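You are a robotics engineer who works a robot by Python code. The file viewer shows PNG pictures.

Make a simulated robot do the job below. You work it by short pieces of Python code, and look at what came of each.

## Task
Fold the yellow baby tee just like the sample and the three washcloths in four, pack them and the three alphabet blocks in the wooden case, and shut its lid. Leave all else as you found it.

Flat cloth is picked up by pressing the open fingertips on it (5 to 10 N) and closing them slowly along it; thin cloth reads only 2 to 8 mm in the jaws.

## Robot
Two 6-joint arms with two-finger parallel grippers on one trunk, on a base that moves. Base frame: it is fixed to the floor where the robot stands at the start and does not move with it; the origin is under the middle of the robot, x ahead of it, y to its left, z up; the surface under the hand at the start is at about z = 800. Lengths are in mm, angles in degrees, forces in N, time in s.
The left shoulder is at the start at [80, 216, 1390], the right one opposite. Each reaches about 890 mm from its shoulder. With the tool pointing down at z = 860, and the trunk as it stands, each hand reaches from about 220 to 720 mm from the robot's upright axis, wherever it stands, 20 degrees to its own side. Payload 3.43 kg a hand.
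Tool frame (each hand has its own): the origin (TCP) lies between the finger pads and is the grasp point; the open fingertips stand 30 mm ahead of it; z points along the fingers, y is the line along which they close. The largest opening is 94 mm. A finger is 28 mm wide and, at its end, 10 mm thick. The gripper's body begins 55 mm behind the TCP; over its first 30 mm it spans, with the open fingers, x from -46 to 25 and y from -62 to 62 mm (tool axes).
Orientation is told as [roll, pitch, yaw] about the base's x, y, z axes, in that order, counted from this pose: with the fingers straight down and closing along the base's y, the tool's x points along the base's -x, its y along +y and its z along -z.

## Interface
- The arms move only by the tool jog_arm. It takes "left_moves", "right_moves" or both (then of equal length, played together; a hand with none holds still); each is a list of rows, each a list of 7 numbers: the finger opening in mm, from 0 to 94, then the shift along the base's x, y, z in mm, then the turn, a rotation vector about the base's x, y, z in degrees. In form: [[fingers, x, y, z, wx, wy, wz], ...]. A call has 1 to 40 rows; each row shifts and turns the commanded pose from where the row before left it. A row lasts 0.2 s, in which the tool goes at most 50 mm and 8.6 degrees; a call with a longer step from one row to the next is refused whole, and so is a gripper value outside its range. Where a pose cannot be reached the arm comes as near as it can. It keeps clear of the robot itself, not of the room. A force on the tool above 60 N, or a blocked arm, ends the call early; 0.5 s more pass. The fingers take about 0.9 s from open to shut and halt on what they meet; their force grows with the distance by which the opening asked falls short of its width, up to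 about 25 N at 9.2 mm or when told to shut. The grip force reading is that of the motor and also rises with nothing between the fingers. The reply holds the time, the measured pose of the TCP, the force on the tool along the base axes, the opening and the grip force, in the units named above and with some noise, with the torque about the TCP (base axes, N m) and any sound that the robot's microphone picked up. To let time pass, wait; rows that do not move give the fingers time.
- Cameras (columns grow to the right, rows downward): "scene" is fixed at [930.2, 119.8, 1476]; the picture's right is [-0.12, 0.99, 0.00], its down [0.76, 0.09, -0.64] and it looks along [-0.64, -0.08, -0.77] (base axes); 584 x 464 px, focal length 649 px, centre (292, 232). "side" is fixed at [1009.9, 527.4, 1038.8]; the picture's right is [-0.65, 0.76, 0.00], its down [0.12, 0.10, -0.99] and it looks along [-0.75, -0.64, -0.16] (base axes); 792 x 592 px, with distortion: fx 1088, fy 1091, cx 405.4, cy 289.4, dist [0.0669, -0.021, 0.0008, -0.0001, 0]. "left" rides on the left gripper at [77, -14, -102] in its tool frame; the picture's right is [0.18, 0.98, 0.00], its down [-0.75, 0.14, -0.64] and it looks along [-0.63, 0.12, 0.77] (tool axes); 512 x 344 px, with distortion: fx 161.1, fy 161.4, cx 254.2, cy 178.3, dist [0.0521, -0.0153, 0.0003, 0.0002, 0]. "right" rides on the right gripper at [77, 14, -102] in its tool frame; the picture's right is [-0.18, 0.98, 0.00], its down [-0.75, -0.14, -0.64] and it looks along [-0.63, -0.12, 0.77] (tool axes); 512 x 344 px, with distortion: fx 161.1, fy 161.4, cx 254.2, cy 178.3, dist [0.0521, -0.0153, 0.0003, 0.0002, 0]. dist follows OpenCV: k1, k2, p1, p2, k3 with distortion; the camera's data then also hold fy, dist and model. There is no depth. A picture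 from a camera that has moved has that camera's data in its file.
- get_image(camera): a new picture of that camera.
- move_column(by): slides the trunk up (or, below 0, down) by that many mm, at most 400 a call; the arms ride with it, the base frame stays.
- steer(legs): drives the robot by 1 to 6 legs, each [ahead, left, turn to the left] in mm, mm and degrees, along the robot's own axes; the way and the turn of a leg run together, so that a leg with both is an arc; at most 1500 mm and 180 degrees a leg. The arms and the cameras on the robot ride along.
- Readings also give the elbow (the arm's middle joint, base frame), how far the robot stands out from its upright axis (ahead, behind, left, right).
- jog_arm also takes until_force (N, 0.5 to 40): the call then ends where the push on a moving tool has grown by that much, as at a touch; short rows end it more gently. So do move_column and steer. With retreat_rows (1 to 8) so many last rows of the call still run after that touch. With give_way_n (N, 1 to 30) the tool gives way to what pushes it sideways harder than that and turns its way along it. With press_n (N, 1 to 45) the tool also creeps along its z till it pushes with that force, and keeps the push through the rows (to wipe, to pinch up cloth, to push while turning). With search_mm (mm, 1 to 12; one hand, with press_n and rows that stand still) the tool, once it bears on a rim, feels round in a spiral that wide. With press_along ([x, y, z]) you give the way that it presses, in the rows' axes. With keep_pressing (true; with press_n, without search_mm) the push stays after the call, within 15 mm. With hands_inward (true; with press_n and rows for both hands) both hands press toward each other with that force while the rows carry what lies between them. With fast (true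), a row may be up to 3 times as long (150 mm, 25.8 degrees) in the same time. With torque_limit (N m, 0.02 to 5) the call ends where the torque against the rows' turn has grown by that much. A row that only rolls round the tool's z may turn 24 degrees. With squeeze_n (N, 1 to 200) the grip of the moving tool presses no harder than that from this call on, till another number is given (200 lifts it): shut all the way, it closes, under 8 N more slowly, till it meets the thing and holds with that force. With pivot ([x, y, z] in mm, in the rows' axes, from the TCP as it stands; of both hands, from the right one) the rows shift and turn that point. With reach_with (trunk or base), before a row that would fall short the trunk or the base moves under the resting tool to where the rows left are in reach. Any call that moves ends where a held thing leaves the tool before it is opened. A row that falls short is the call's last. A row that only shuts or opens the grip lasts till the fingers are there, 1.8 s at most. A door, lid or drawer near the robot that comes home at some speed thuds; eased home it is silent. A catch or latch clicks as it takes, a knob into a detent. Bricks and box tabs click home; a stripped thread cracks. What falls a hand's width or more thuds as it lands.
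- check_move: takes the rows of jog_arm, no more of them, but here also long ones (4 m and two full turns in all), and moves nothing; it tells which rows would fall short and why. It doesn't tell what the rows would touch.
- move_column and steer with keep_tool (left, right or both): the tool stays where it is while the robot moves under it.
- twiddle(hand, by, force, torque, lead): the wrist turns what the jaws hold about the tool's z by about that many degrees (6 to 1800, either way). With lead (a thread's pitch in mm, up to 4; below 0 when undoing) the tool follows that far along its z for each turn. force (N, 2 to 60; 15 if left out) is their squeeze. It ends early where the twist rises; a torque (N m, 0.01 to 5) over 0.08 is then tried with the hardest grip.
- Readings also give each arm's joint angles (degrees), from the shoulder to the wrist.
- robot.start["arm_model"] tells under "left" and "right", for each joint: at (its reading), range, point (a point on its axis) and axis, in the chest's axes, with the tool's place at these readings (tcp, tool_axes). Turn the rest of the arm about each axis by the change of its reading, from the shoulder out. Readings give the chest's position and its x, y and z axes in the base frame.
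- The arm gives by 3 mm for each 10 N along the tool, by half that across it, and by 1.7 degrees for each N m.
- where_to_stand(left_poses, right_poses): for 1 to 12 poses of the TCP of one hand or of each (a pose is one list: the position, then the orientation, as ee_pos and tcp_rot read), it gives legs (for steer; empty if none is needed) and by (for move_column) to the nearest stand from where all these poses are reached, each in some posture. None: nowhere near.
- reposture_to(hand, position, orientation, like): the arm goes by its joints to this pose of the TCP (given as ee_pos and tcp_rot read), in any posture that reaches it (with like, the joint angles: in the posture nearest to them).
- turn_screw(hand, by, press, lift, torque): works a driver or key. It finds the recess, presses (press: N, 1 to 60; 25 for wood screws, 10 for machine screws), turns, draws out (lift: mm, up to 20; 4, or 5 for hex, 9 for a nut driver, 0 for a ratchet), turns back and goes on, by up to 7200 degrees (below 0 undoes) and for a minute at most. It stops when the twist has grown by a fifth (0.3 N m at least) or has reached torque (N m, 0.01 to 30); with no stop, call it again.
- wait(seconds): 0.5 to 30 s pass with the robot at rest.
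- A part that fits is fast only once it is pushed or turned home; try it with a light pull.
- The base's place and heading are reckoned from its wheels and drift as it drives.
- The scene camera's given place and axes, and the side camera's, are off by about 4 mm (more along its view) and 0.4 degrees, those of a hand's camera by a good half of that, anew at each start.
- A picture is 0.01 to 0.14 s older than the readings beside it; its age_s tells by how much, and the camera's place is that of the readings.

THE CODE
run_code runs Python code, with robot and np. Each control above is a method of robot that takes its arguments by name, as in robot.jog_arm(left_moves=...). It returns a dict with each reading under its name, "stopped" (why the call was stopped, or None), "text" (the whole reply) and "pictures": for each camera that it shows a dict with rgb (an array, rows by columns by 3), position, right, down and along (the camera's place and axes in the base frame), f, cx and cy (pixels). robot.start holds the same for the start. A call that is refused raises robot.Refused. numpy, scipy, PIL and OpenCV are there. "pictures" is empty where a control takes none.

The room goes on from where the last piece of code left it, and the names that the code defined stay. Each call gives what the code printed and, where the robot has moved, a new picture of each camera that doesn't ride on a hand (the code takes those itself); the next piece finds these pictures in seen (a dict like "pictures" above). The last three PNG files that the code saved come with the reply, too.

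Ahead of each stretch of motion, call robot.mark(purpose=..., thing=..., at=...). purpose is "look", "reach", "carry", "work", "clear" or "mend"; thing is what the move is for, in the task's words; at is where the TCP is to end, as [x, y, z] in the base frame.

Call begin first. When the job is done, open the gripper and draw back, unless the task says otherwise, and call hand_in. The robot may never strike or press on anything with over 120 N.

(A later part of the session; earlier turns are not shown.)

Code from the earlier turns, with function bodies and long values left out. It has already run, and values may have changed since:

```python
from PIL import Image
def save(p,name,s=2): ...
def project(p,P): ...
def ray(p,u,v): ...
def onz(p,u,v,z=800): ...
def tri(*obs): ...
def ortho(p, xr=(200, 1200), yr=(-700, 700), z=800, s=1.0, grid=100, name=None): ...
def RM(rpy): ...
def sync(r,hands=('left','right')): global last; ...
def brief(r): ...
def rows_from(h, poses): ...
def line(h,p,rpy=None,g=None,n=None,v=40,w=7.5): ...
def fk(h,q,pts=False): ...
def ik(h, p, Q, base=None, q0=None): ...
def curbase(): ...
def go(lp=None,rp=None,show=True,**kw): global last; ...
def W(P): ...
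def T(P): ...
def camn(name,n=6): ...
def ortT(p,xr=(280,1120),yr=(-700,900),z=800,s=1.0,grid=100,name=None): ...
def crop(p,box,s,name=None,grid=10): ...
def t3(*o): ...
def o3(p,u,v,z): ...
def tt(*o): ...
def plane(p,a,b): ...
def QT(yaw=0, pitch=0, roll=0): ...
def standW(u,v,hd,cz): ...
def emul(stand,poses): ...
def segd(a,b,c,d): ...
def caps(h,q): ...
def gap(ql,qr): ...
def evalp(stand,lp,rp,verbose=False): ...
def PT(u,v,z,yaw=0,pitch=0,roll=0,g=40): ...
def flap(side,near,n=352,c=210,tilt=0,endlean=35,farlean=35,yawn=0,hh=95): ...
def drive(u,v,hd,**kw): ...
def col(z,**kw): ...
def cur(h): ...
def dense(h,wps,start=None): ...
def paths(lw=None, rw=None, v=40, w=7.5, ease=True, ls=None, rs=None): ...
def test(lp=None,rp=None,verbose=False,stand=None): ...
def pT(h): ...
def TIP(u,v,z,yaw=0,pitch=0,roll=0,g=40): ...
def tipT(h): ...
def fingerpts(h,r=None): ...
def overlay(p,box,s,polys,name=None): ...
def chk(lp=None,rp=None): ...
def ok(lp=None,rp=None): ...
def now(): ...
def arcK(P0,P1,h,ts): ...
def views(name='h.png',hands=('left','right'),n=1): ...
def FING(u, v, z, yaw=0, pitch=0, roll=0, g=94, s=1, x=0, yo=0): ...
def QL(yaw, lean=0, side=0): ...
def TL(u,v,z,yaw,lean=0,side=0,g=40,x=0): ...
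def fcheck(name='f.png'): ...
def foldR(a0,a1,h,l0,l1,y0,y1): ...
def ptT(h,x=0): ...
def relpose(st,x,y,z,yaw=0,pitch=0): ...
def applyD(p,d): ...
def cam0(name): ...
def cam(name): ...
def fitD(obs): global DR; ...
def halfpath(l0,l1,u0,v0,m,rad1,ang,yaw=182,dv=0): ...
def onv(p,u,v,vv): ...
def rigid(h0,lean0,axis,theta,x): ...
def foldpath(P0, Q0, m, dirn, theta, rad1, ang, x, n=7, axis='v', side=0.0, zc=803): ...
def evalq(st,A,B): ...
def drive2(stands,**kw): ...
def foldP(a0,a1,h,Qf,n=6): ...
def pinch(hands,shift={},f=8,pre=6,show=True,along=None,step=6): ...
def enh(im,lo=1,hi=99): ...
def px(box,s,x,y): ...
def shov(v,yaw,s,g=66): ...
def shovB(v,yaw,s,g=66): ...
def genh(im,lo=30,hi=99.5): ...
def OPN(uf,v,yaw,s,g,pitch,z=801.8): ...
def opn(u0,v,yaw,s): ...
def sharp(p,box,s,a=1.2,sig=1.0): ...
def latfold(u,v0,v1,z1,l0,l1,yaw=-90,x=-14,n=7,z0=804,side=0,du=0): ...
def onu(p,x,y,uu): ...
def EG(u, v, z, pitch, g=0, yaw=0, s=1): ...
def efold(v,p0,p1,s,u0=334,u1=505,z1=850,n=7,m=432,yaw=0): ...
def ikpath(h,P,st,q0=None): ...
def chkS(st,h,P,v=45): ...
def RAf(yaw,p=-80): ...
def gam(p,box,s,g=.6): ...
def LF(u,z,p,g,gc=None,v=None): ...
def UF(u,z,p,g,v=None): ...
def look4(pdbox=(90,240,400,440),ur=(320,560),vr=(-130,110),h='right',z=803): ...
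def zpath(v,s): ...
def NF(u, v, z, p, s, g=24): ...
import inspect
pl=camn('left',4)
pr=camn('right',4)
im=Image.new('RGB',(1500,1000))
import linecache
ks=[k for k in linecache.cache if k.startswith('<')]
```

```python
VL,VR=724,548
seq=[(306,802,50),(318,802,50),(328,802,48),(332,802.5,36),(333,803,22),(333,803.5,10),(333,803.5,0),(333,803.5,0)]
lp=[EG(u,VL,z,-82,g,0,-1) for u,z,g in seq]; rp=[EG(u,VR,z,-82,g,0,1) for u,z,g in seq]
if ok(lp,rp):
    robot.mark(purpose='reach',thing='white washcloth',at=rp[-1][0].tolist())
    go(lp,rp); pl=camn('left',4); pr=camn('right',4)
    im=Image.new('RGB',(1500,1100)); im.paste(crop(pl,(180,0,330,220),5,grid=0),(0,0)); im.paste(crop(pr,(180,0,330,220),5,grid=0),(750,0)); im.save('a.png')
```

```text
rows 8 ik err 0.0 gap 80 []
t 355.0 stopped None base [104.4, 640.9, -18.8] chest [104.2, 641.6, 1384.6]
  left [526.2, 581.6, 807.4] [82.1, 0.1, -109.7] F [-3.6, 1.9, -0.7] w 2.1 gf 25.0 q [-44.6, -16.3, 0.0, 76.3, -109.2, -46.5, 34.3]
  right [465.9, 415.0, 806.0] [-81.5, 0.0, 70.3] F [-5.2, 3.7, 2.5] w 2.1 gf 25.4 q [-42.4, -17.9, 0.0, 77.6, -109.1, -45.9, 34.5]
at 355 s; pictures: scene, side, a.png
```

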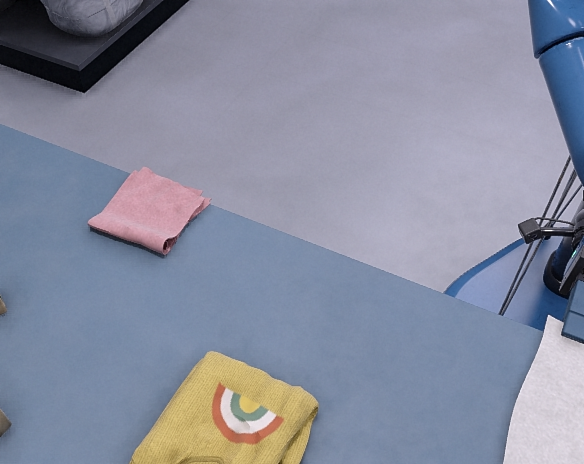

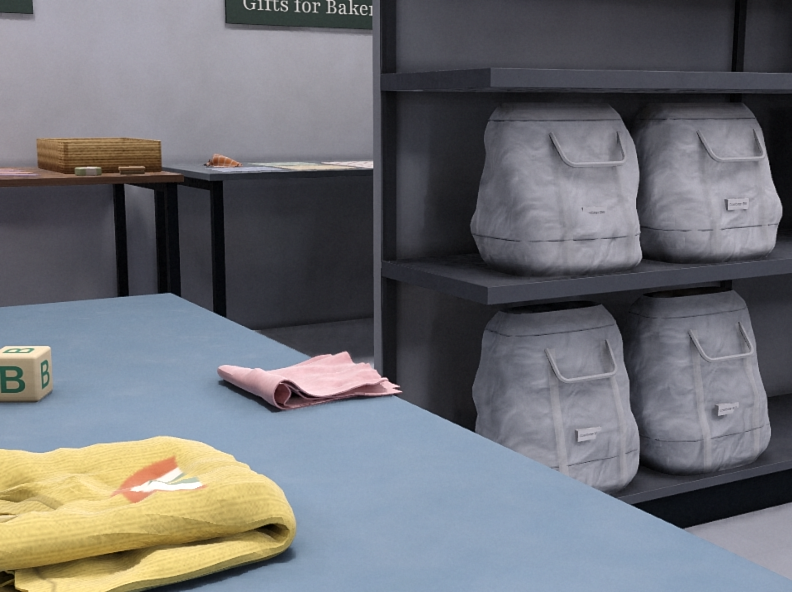

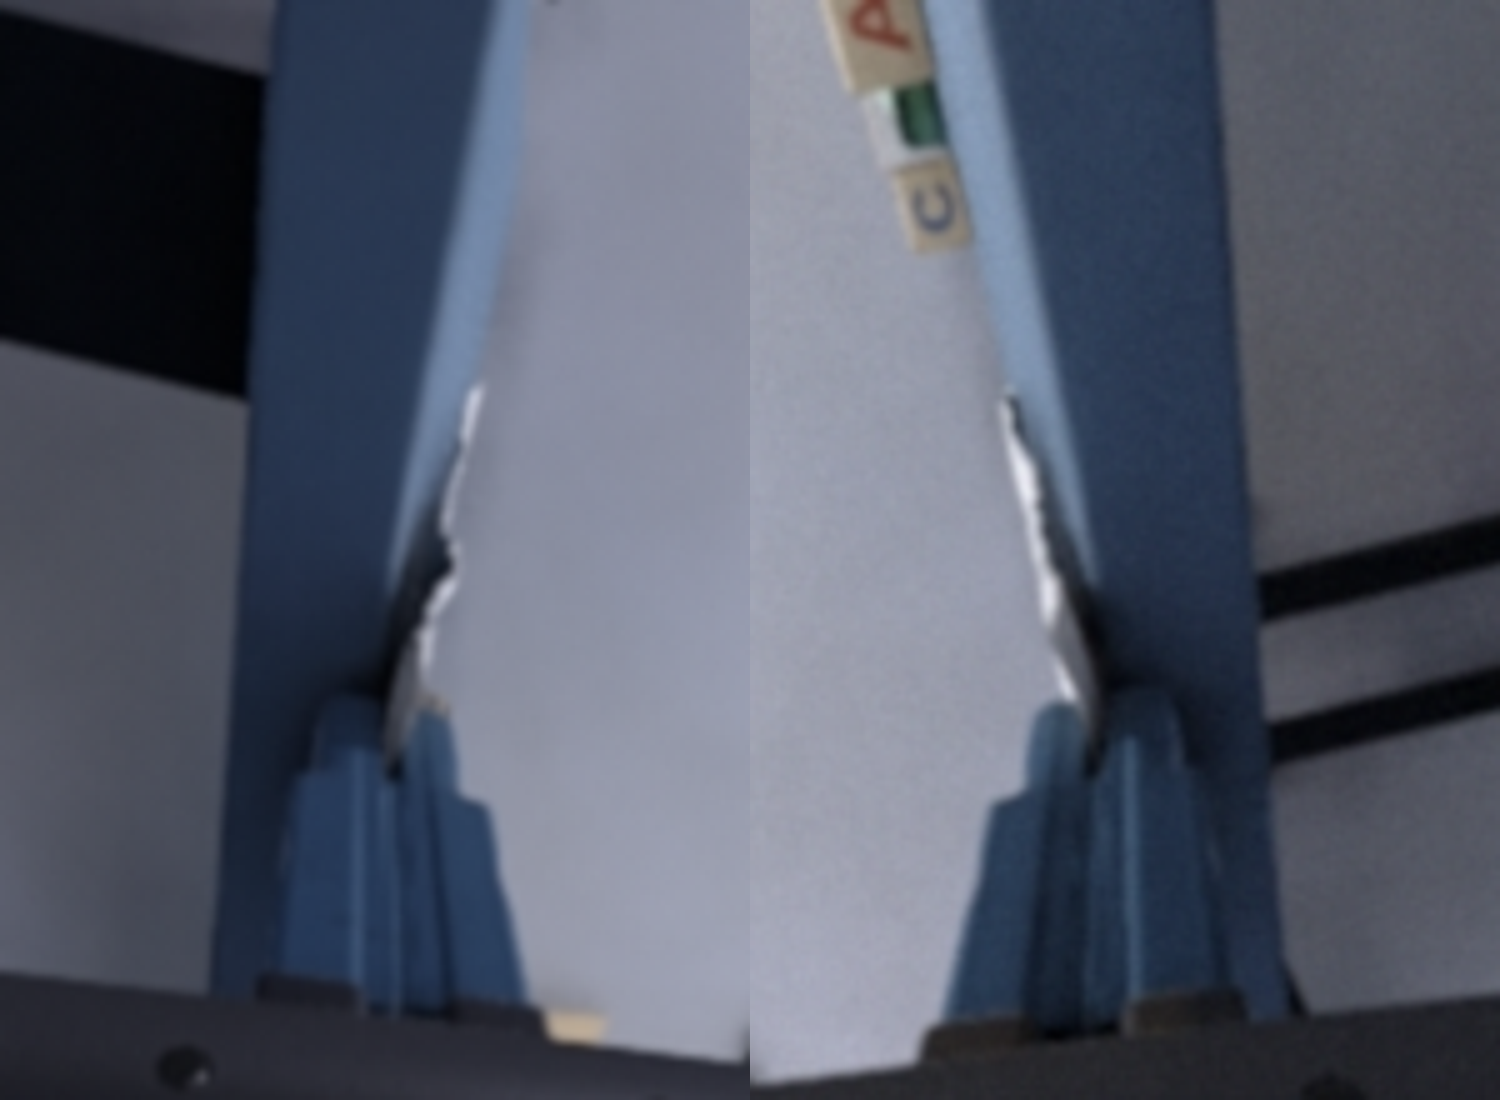

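```python
def two(seq,vl=None,vr=None,g=0):
    vl=VL if vl is None else vl; vr=VR if vr is None else vr
    return [EG(s[0],vl,s[1],s[2],s[3] if len(s)>3 else g,0,-1) for s in seq],[EG(s[0],vr,s[1],s[2],s[3] if len(s)>3 else g,0,1) for s in seq]
s1=[(335,830,-75),(335,900,-54),(318,985,-40),(292,1046,-40)]
s2=[(290,975,-27),(298,900,-11),(312,868,-5),(345,850,2),(430,848,6),(535,865,2)]
LA,RA=two(s1); lp,rp=paths(LA,RA,v=36)
LB,RB=two(s2); l2,r2=paths(LB,RB,v=28,ls=LA[-1],rs=RA[-1])
print(len(lp),len(l2))
if ok(lp+l2,rp+r2):
    robot.mark(purpose='work',thing='white washcloth',at=rp[-1][0].tolist())
    go(lp,rp); views('h.png',n=3)
```

```text
10 16
rows 26 ik err 1.4 gap 79 []
right hand would fall short: row 10 (row 10: joint 3 at its end (1 is at the shoulder); short by 4.0 mm and 0.0 degrees; another posture of the arm reaches the last pose; with reach_with the robot looks for a place from which the rows are in reach)
at 355 s; pictures: scene, side
```

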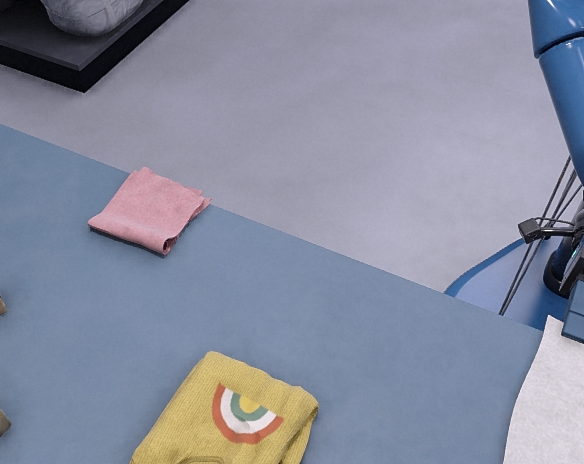

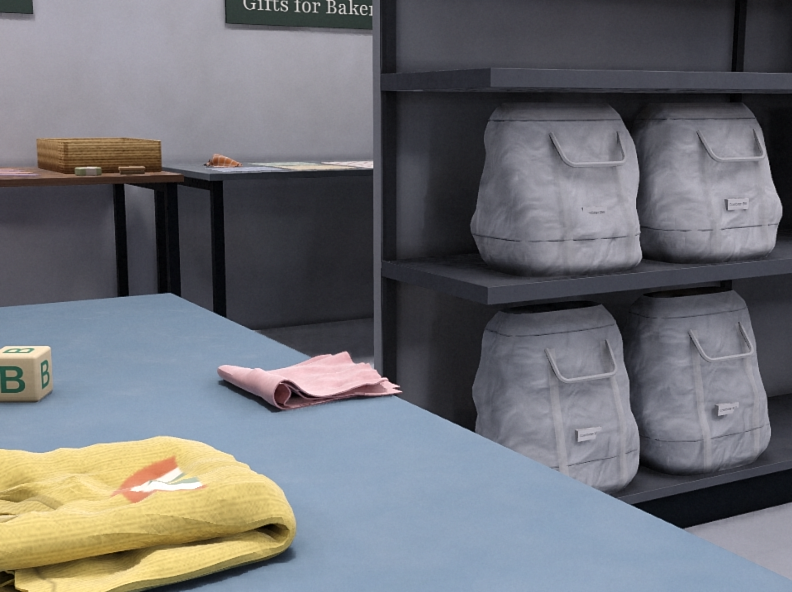

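```python
for top in[(294,1044,-34),(298,1042,-35),(302,1042,-34)]:
    s1=[(335,830,-75),(335,900,-52),(318,985,-36),top]
    s2=[(292,975,-25),(298,900,-11),(312,868,-5),(345,850,2),(430,848,6),(535,865,2)]
    LA,RA=two(s1); lp,rp=paths(LA,RA,v=36)
    LB,RB=two(s2); l2,r2=paths(LB,RB,v=28,ls=LA[-1],rs=RA[-1])
    good=ok(lp+l2,rp+r2)
    if good: break
if good:
    print(top)
    robot.mark(purpose='work',thing='white washcloth',at=rp[-1][0].tolist())
    go(lp,rp); views('h.png',n=3)
```

```text
rows 26 ik err 0.0 gap 80 []
(294, 1044, -34)
t 358.2 stopped None base [104.5, 640.8, -18.8] chest [105.5, 640.8, 1384.6]
  left [502.3, 589.0, 1069.2] [34.2, 0.2, -109.6] F [3.4, -0.8, -0.5] w 2.1 gf 25.0 q [-34.5, -4.9, 0.0, 144.6, -19.4, -109.3, -67.9]
  right [444.6, 423.0, 1068.3] [-33.9, 0.2, 70.6] F [-0.3, 0.3, 0.5] w 1.8 gf 24.9 q [-31.4, -6.3, 0.0, 146.0, -18.4, -109.1, -68.9]
at 361 s; pictures: scene, side, h.png
```

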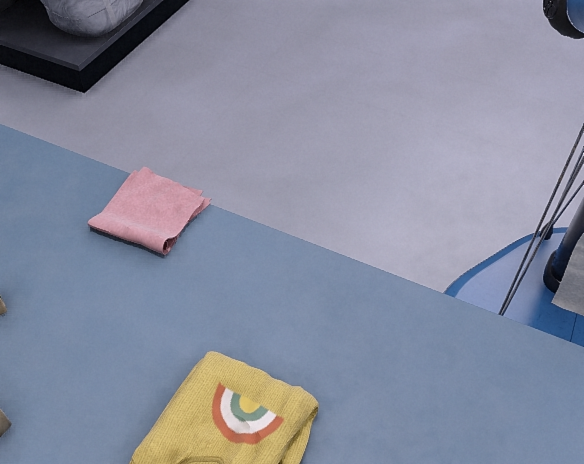

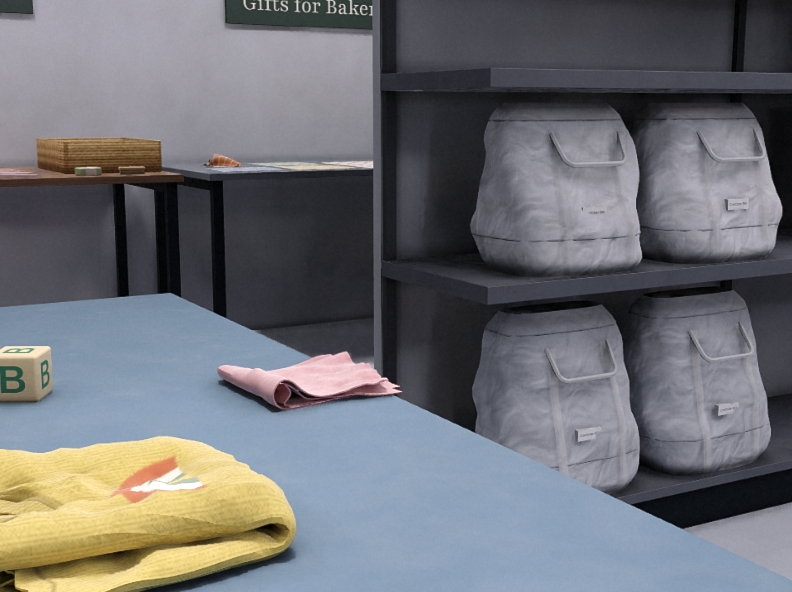

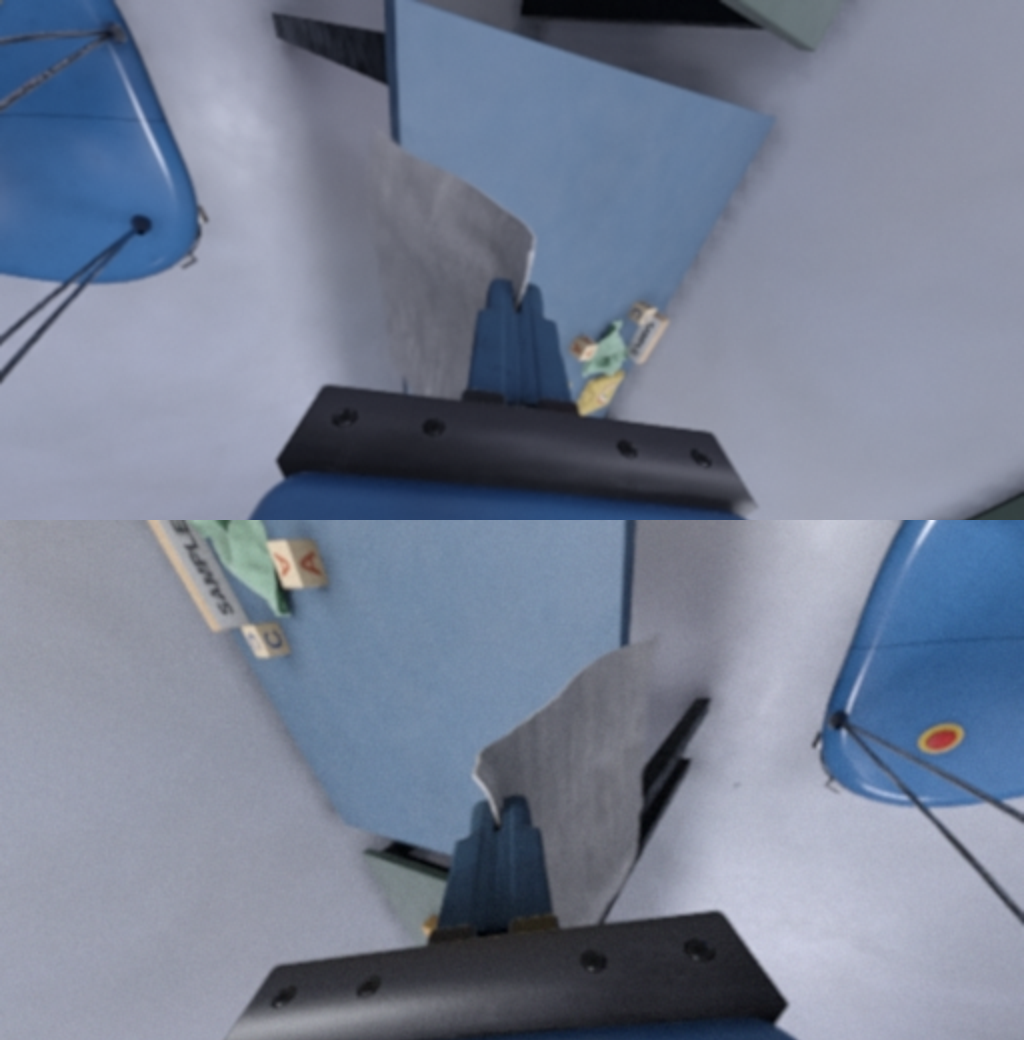

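```python
s2=[(293,975,-25),(298,900,-11),(312,866,-5),(345,848,2),(430,846,6),(500,850,4),(556,860,2)]
LB,RB=two(s2); l2,r2=paths(LB,RB,v=28)
def both(ur=(300,600),vr=(490,790),z=802,n=4):
    pl=camn('left',n); pr=camn('right',n); ps=camn('scene',2)
    im=Image.new('RGB',(1500,1400)); s=735/max(ur[1]-ur[0],vr[1]-vr[0])
    for i,p in enumerate((pl,pr)): im.paste(ortT(p,ur,vr,z=z,s=s,grid=20),(750*i,0))
    for i,p in enumerate((pl,pr)): im.paste(crop(p,(130,20,380,230),3,grid=0),(750*i,750))
    im.save('a.png'); return pl,pr,ps
if ok(l2,r2):
    robot.mark(purpose='work',thing='white washcloth',at=r2[-1][0].tolist())
    go(l2,r2); pl,pr,ps=both()
```

```text
rows 17 ik err 0.0 gap 80 []
t 365.3 stopped None base [104.4, 640.9, -18.8] chest [105.6, 640.9, 1384.6]
  left [767.0, 495.7, 890.1] [-2.3, 0.1, -109.7] F [1.8, -0.5, -0.3] w 1.8 gf 25.4 q [-13.2, 54.7, 0.0, 21.8, 0.4, -78.7, -77.8]
  right [708.5, 330.3, 889.4] [2.2, 0.1, 70.6] F [0.8, 0.0, -0.7] w 1.8 gf 25.1 q [-11.0, 50.2, 0.0, 30.7, 0.4, -83.1, -78.5]
at 365 s; pictures: scene, side, a.png
```

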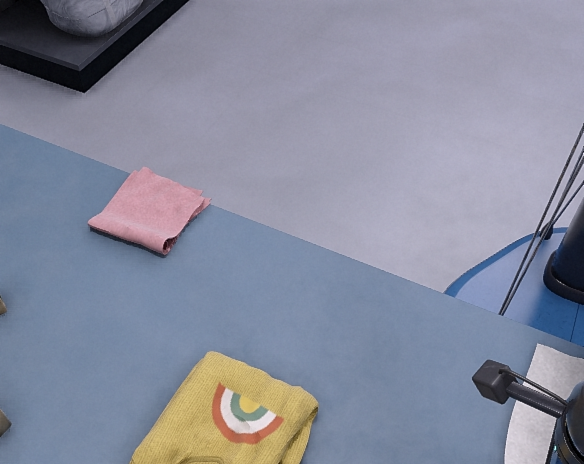

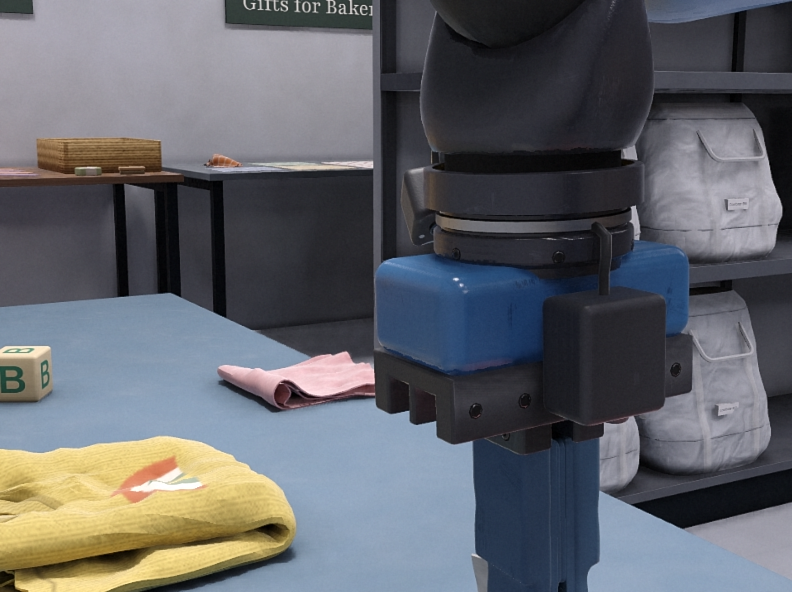

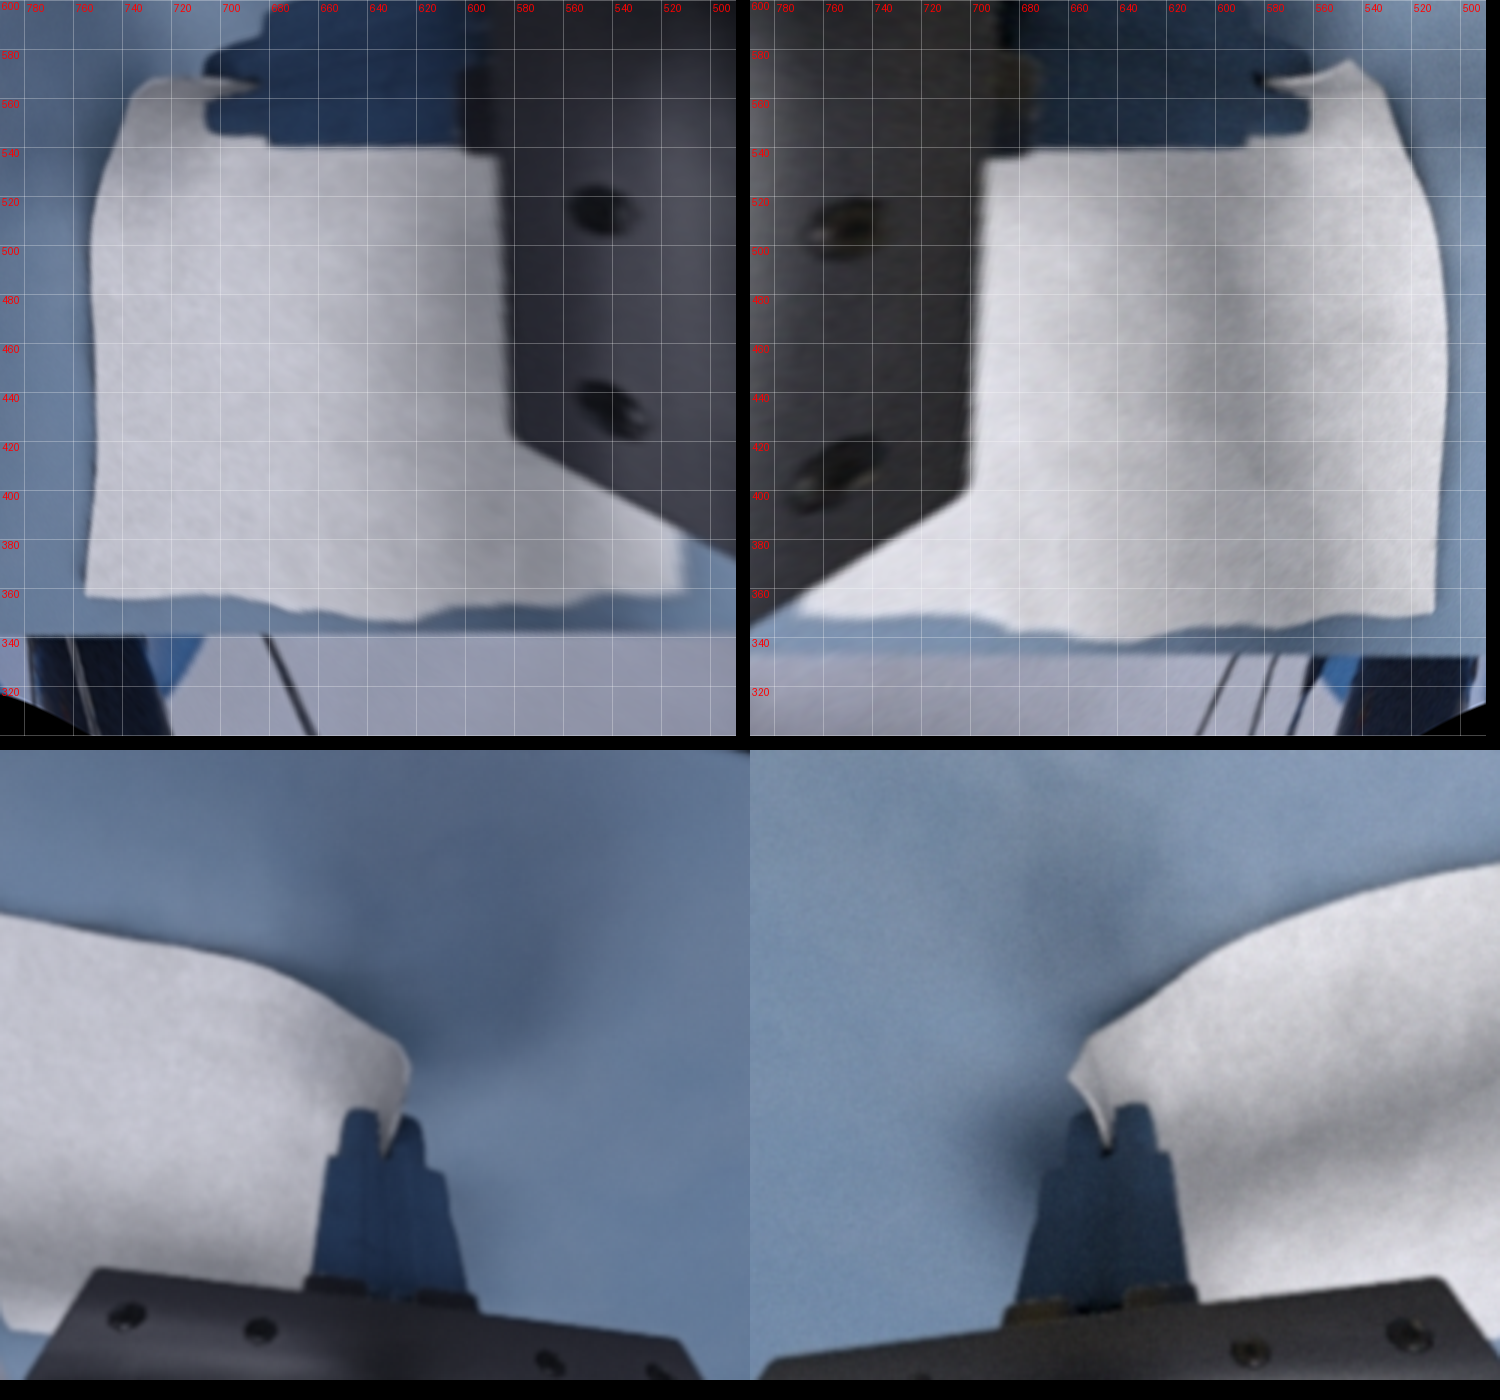

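```python
s3=[(524,886,1),(480,902,0),(436,890,-6),(406,860,-18),(390,837,-32)]
LB,RB=two(s3); l2,r2=paths(LB,RB,v=24)
if ok(l2,r2):
    robot.mark(purpose='work',thing='white washcloth',at=EG(366,VR,821,-55,0,0,1)[0].tolist())
    go(l2,r2,show=False); pl,pr,ps=both()
```

```text
rows 11 ik err 0.0 gap 80 []
at 368 s; pictures: scene, side, a.png
```

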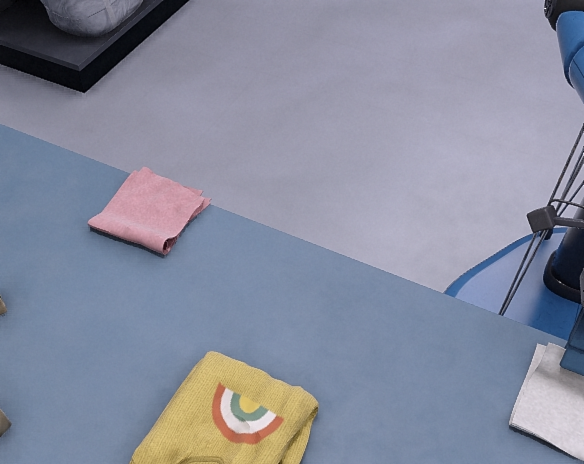

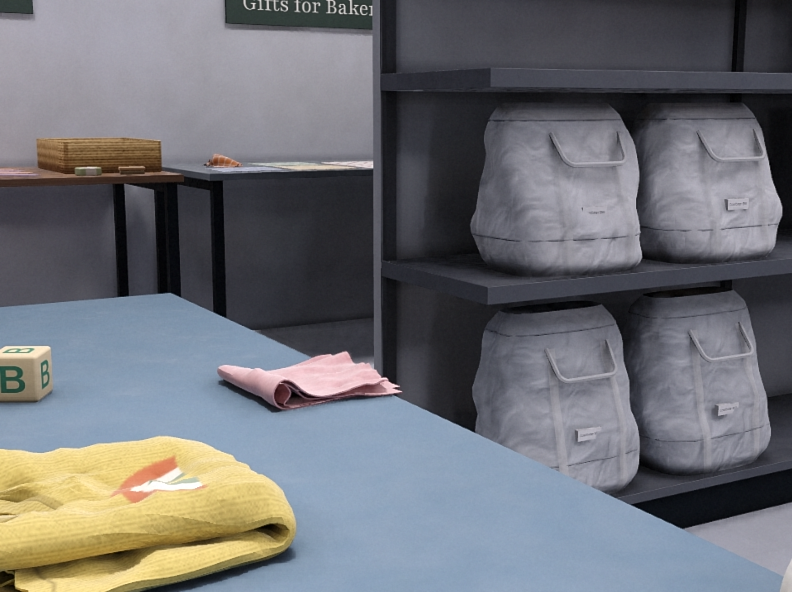

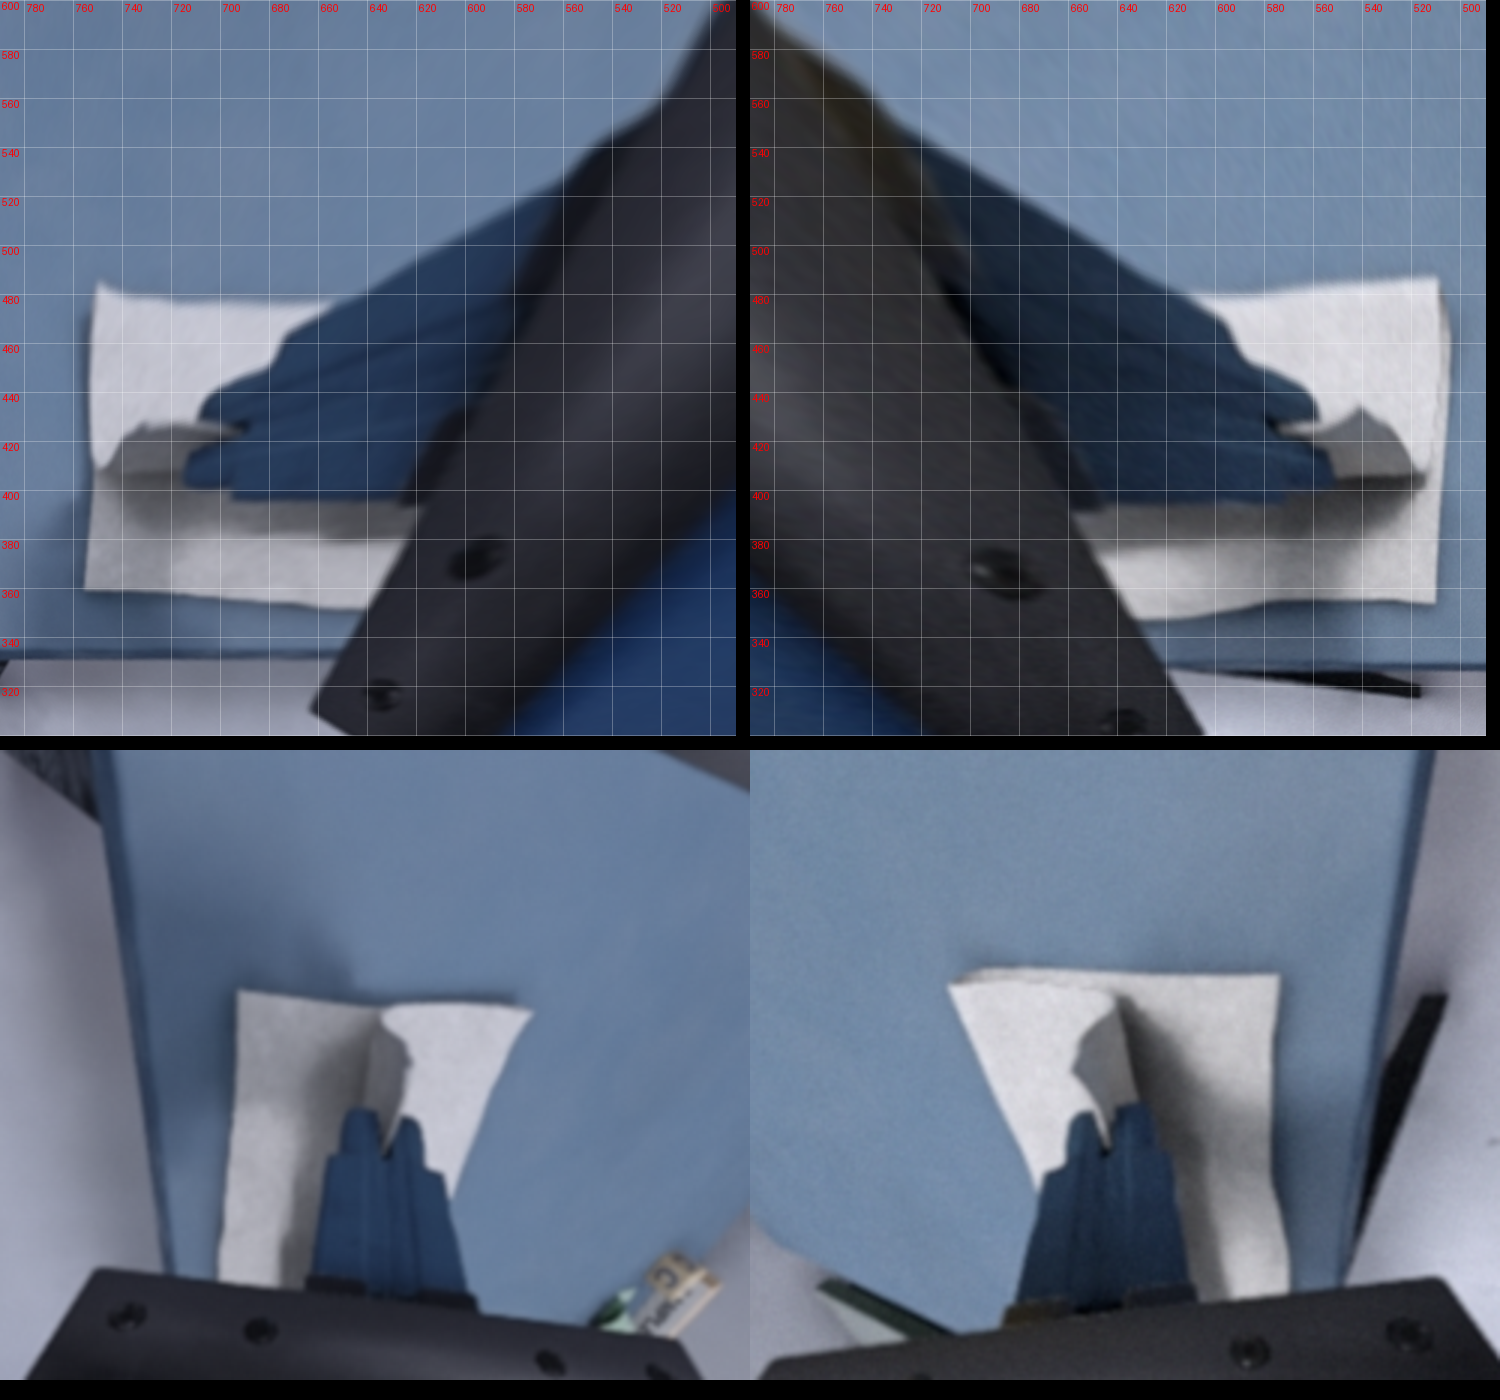

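```python
s4=[(383,831,-39,0),(377,826,-46,0),(373,822,-52,0),(371,821,-55,0),(370,822,-56,18),(366,823,-57,24),(355,826,-57,26),(340,834,-56,34),(330,850,-52,44)]
l1,r1=two(s4)
LA=[TIP(340,775,895,-85,-38,0,46),TIP(350,880,945,-70,-25,0,46)]
RA=[TIP(362,575,885,55,-28,0,62),TIP(408,630,862,2,-4,0,86)]
l2,r2=paths(LA,RA,v=42,w=8.2,ls=l1[-1],rs=r1[-1])
print(len(l2))
if ok(l1+l2,r1+r2):
    robot.mark(purpose='work',thing='white washcloth',at=r1[3][0].tolist())
    go(l1,r1,show=False)
    robot.mark(purpose='reach',thing='white washcloth',at=TIP(416,633,806,0,0,0,86)[0].tolist())
    go(l2,r2); pl,pr,ps=both()
```

```text
14
rows 23 ik err 0.0 gap 76 []
t 373.9 stopped None base [104.4, 640.8, -18.8] chest [105.7, 640.9, 1384.6]
  left [610.8, 715.9, 972.1] [23.8, -8.4, -91.3] F [0.5, 0.2, -0.9] w 44.1 gf 0.0 q [3.8, -6.0, 0.0, 128.1, 1.9, -97.0, -73.9]
  right [593.3, 457.0, 891.2] [-0.1, -4.1, -17.6] F [-0.5, -1.5, 0.8] w 87.3 gf 0.1 q [-25.0, 19.0, 0.0, 85.1, -1.8, -100.4, 23.4]
at 374 s; pictures: scene, side, a.png
```

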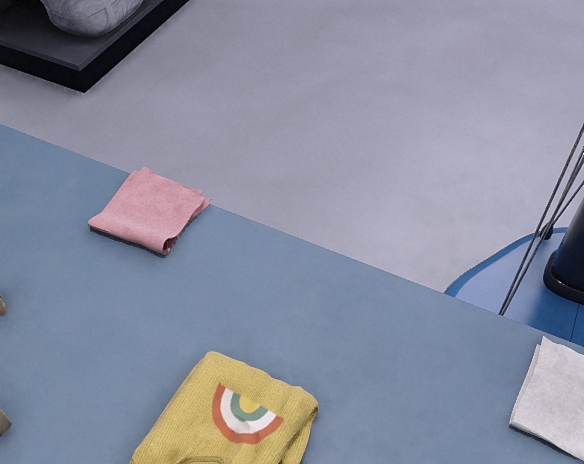

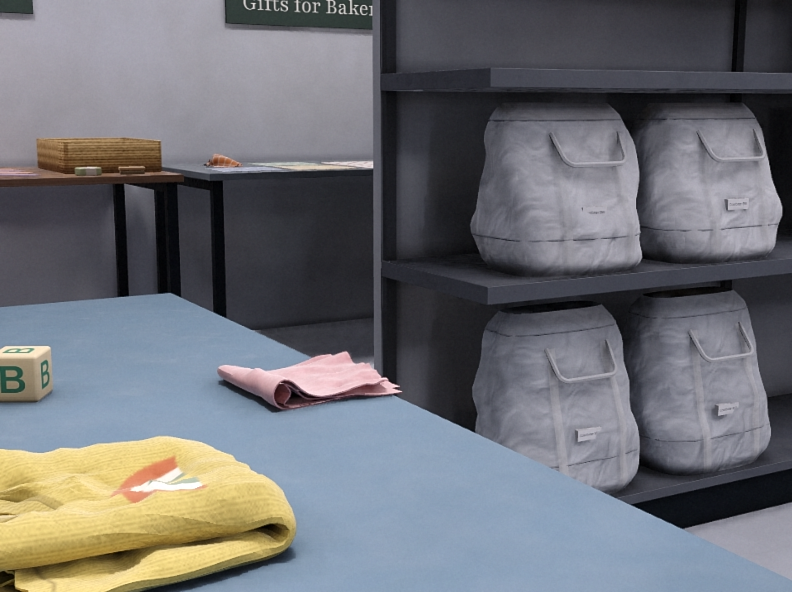

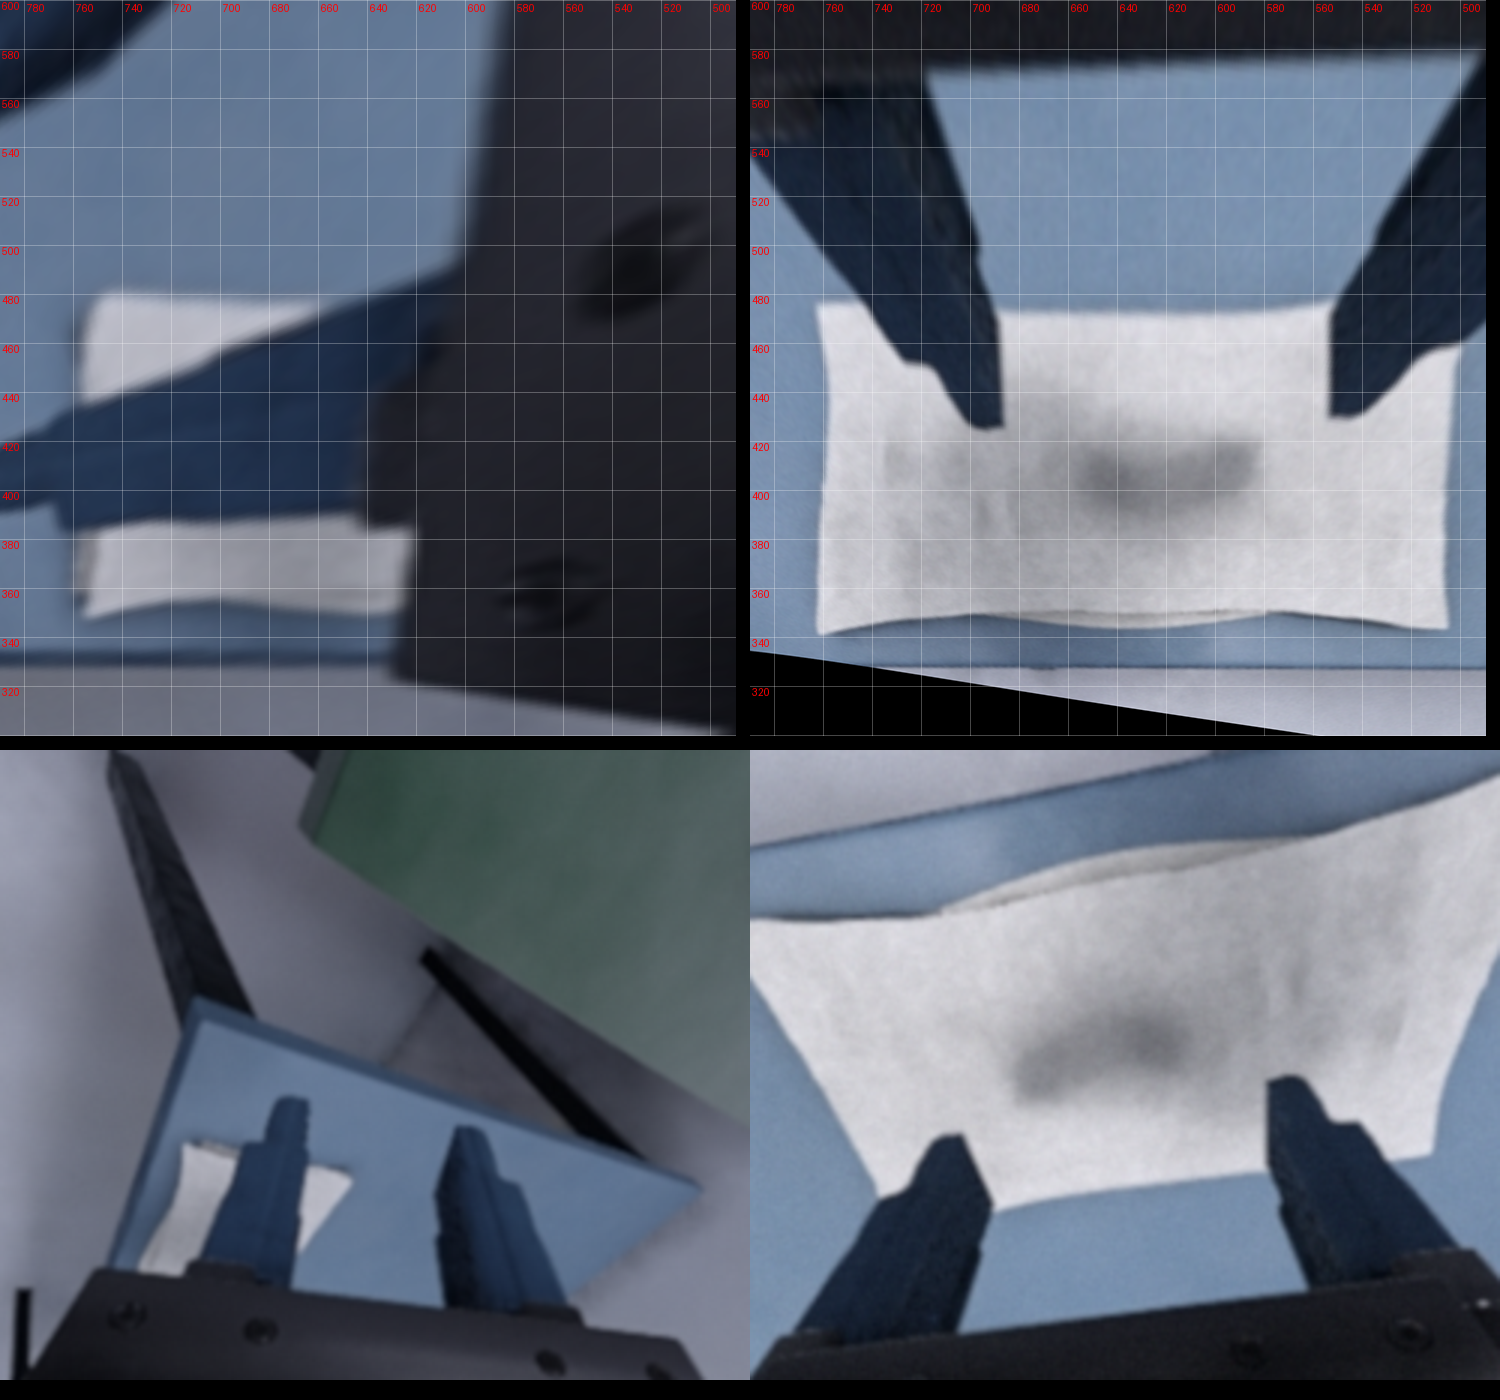

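```python
RA=[TIP(412,633,830,0,0,0,86),TIP(412,633,807,0,0,0,86)]
_,r1=paths(None,RA,v=24)
RB=[TIP(u,v,807,y,0,0,86) for u,v,y in[(436,620,16),(456,596,42),(463,570,66),(458,552,85),(443,548,91)]]
_,r2=paths(None,RB,v=20,w=6.5,rs=RA[-1])
r2=[RA[-1]]*3+r2
print(len(r1),len(r2))
if ok(None,r1+r2):
    go(None,r1,show=False)
    robot.mark(purpose='work',thing='white washcloth',at=RB[-1][0].tolist())
    go(None,r2,press_n=8); print(tipT('right')); pl,pr,ps=both((290,590),(400,700))
    ortT(ps,(290,590),(400,700),z=804,s=2.5,grid=20,name='b.png')
```

```text
4 19
rows 23 ik err 0.0 gap 161 []
t 379.5 stopped None base [104.5, 640.8, -18.8] chest [104.9, 641.4, 1384.6]
  left [610.3, 716.2, 972.4] [23.9, -8.4, -91.3] F [1.5, -0.2, -1.5] w 44.1 gf 0.1 q [3.8, -6.0, 0.0, 128.1, 1.9, -97.0, -73.9]
  right [602.5, 367.5, 831.7] [-0.1, -0.2, 71.6] F [0.5, -1.5, 7.8] w 86.1 gf 0.1 q [-13.6, 22.7, 0.0, 68.9, 0.2, -91.5, -76.8]
[445.3 547.6 801.7]
at 379 s; pictures: scene, side, a.png, b.png
```

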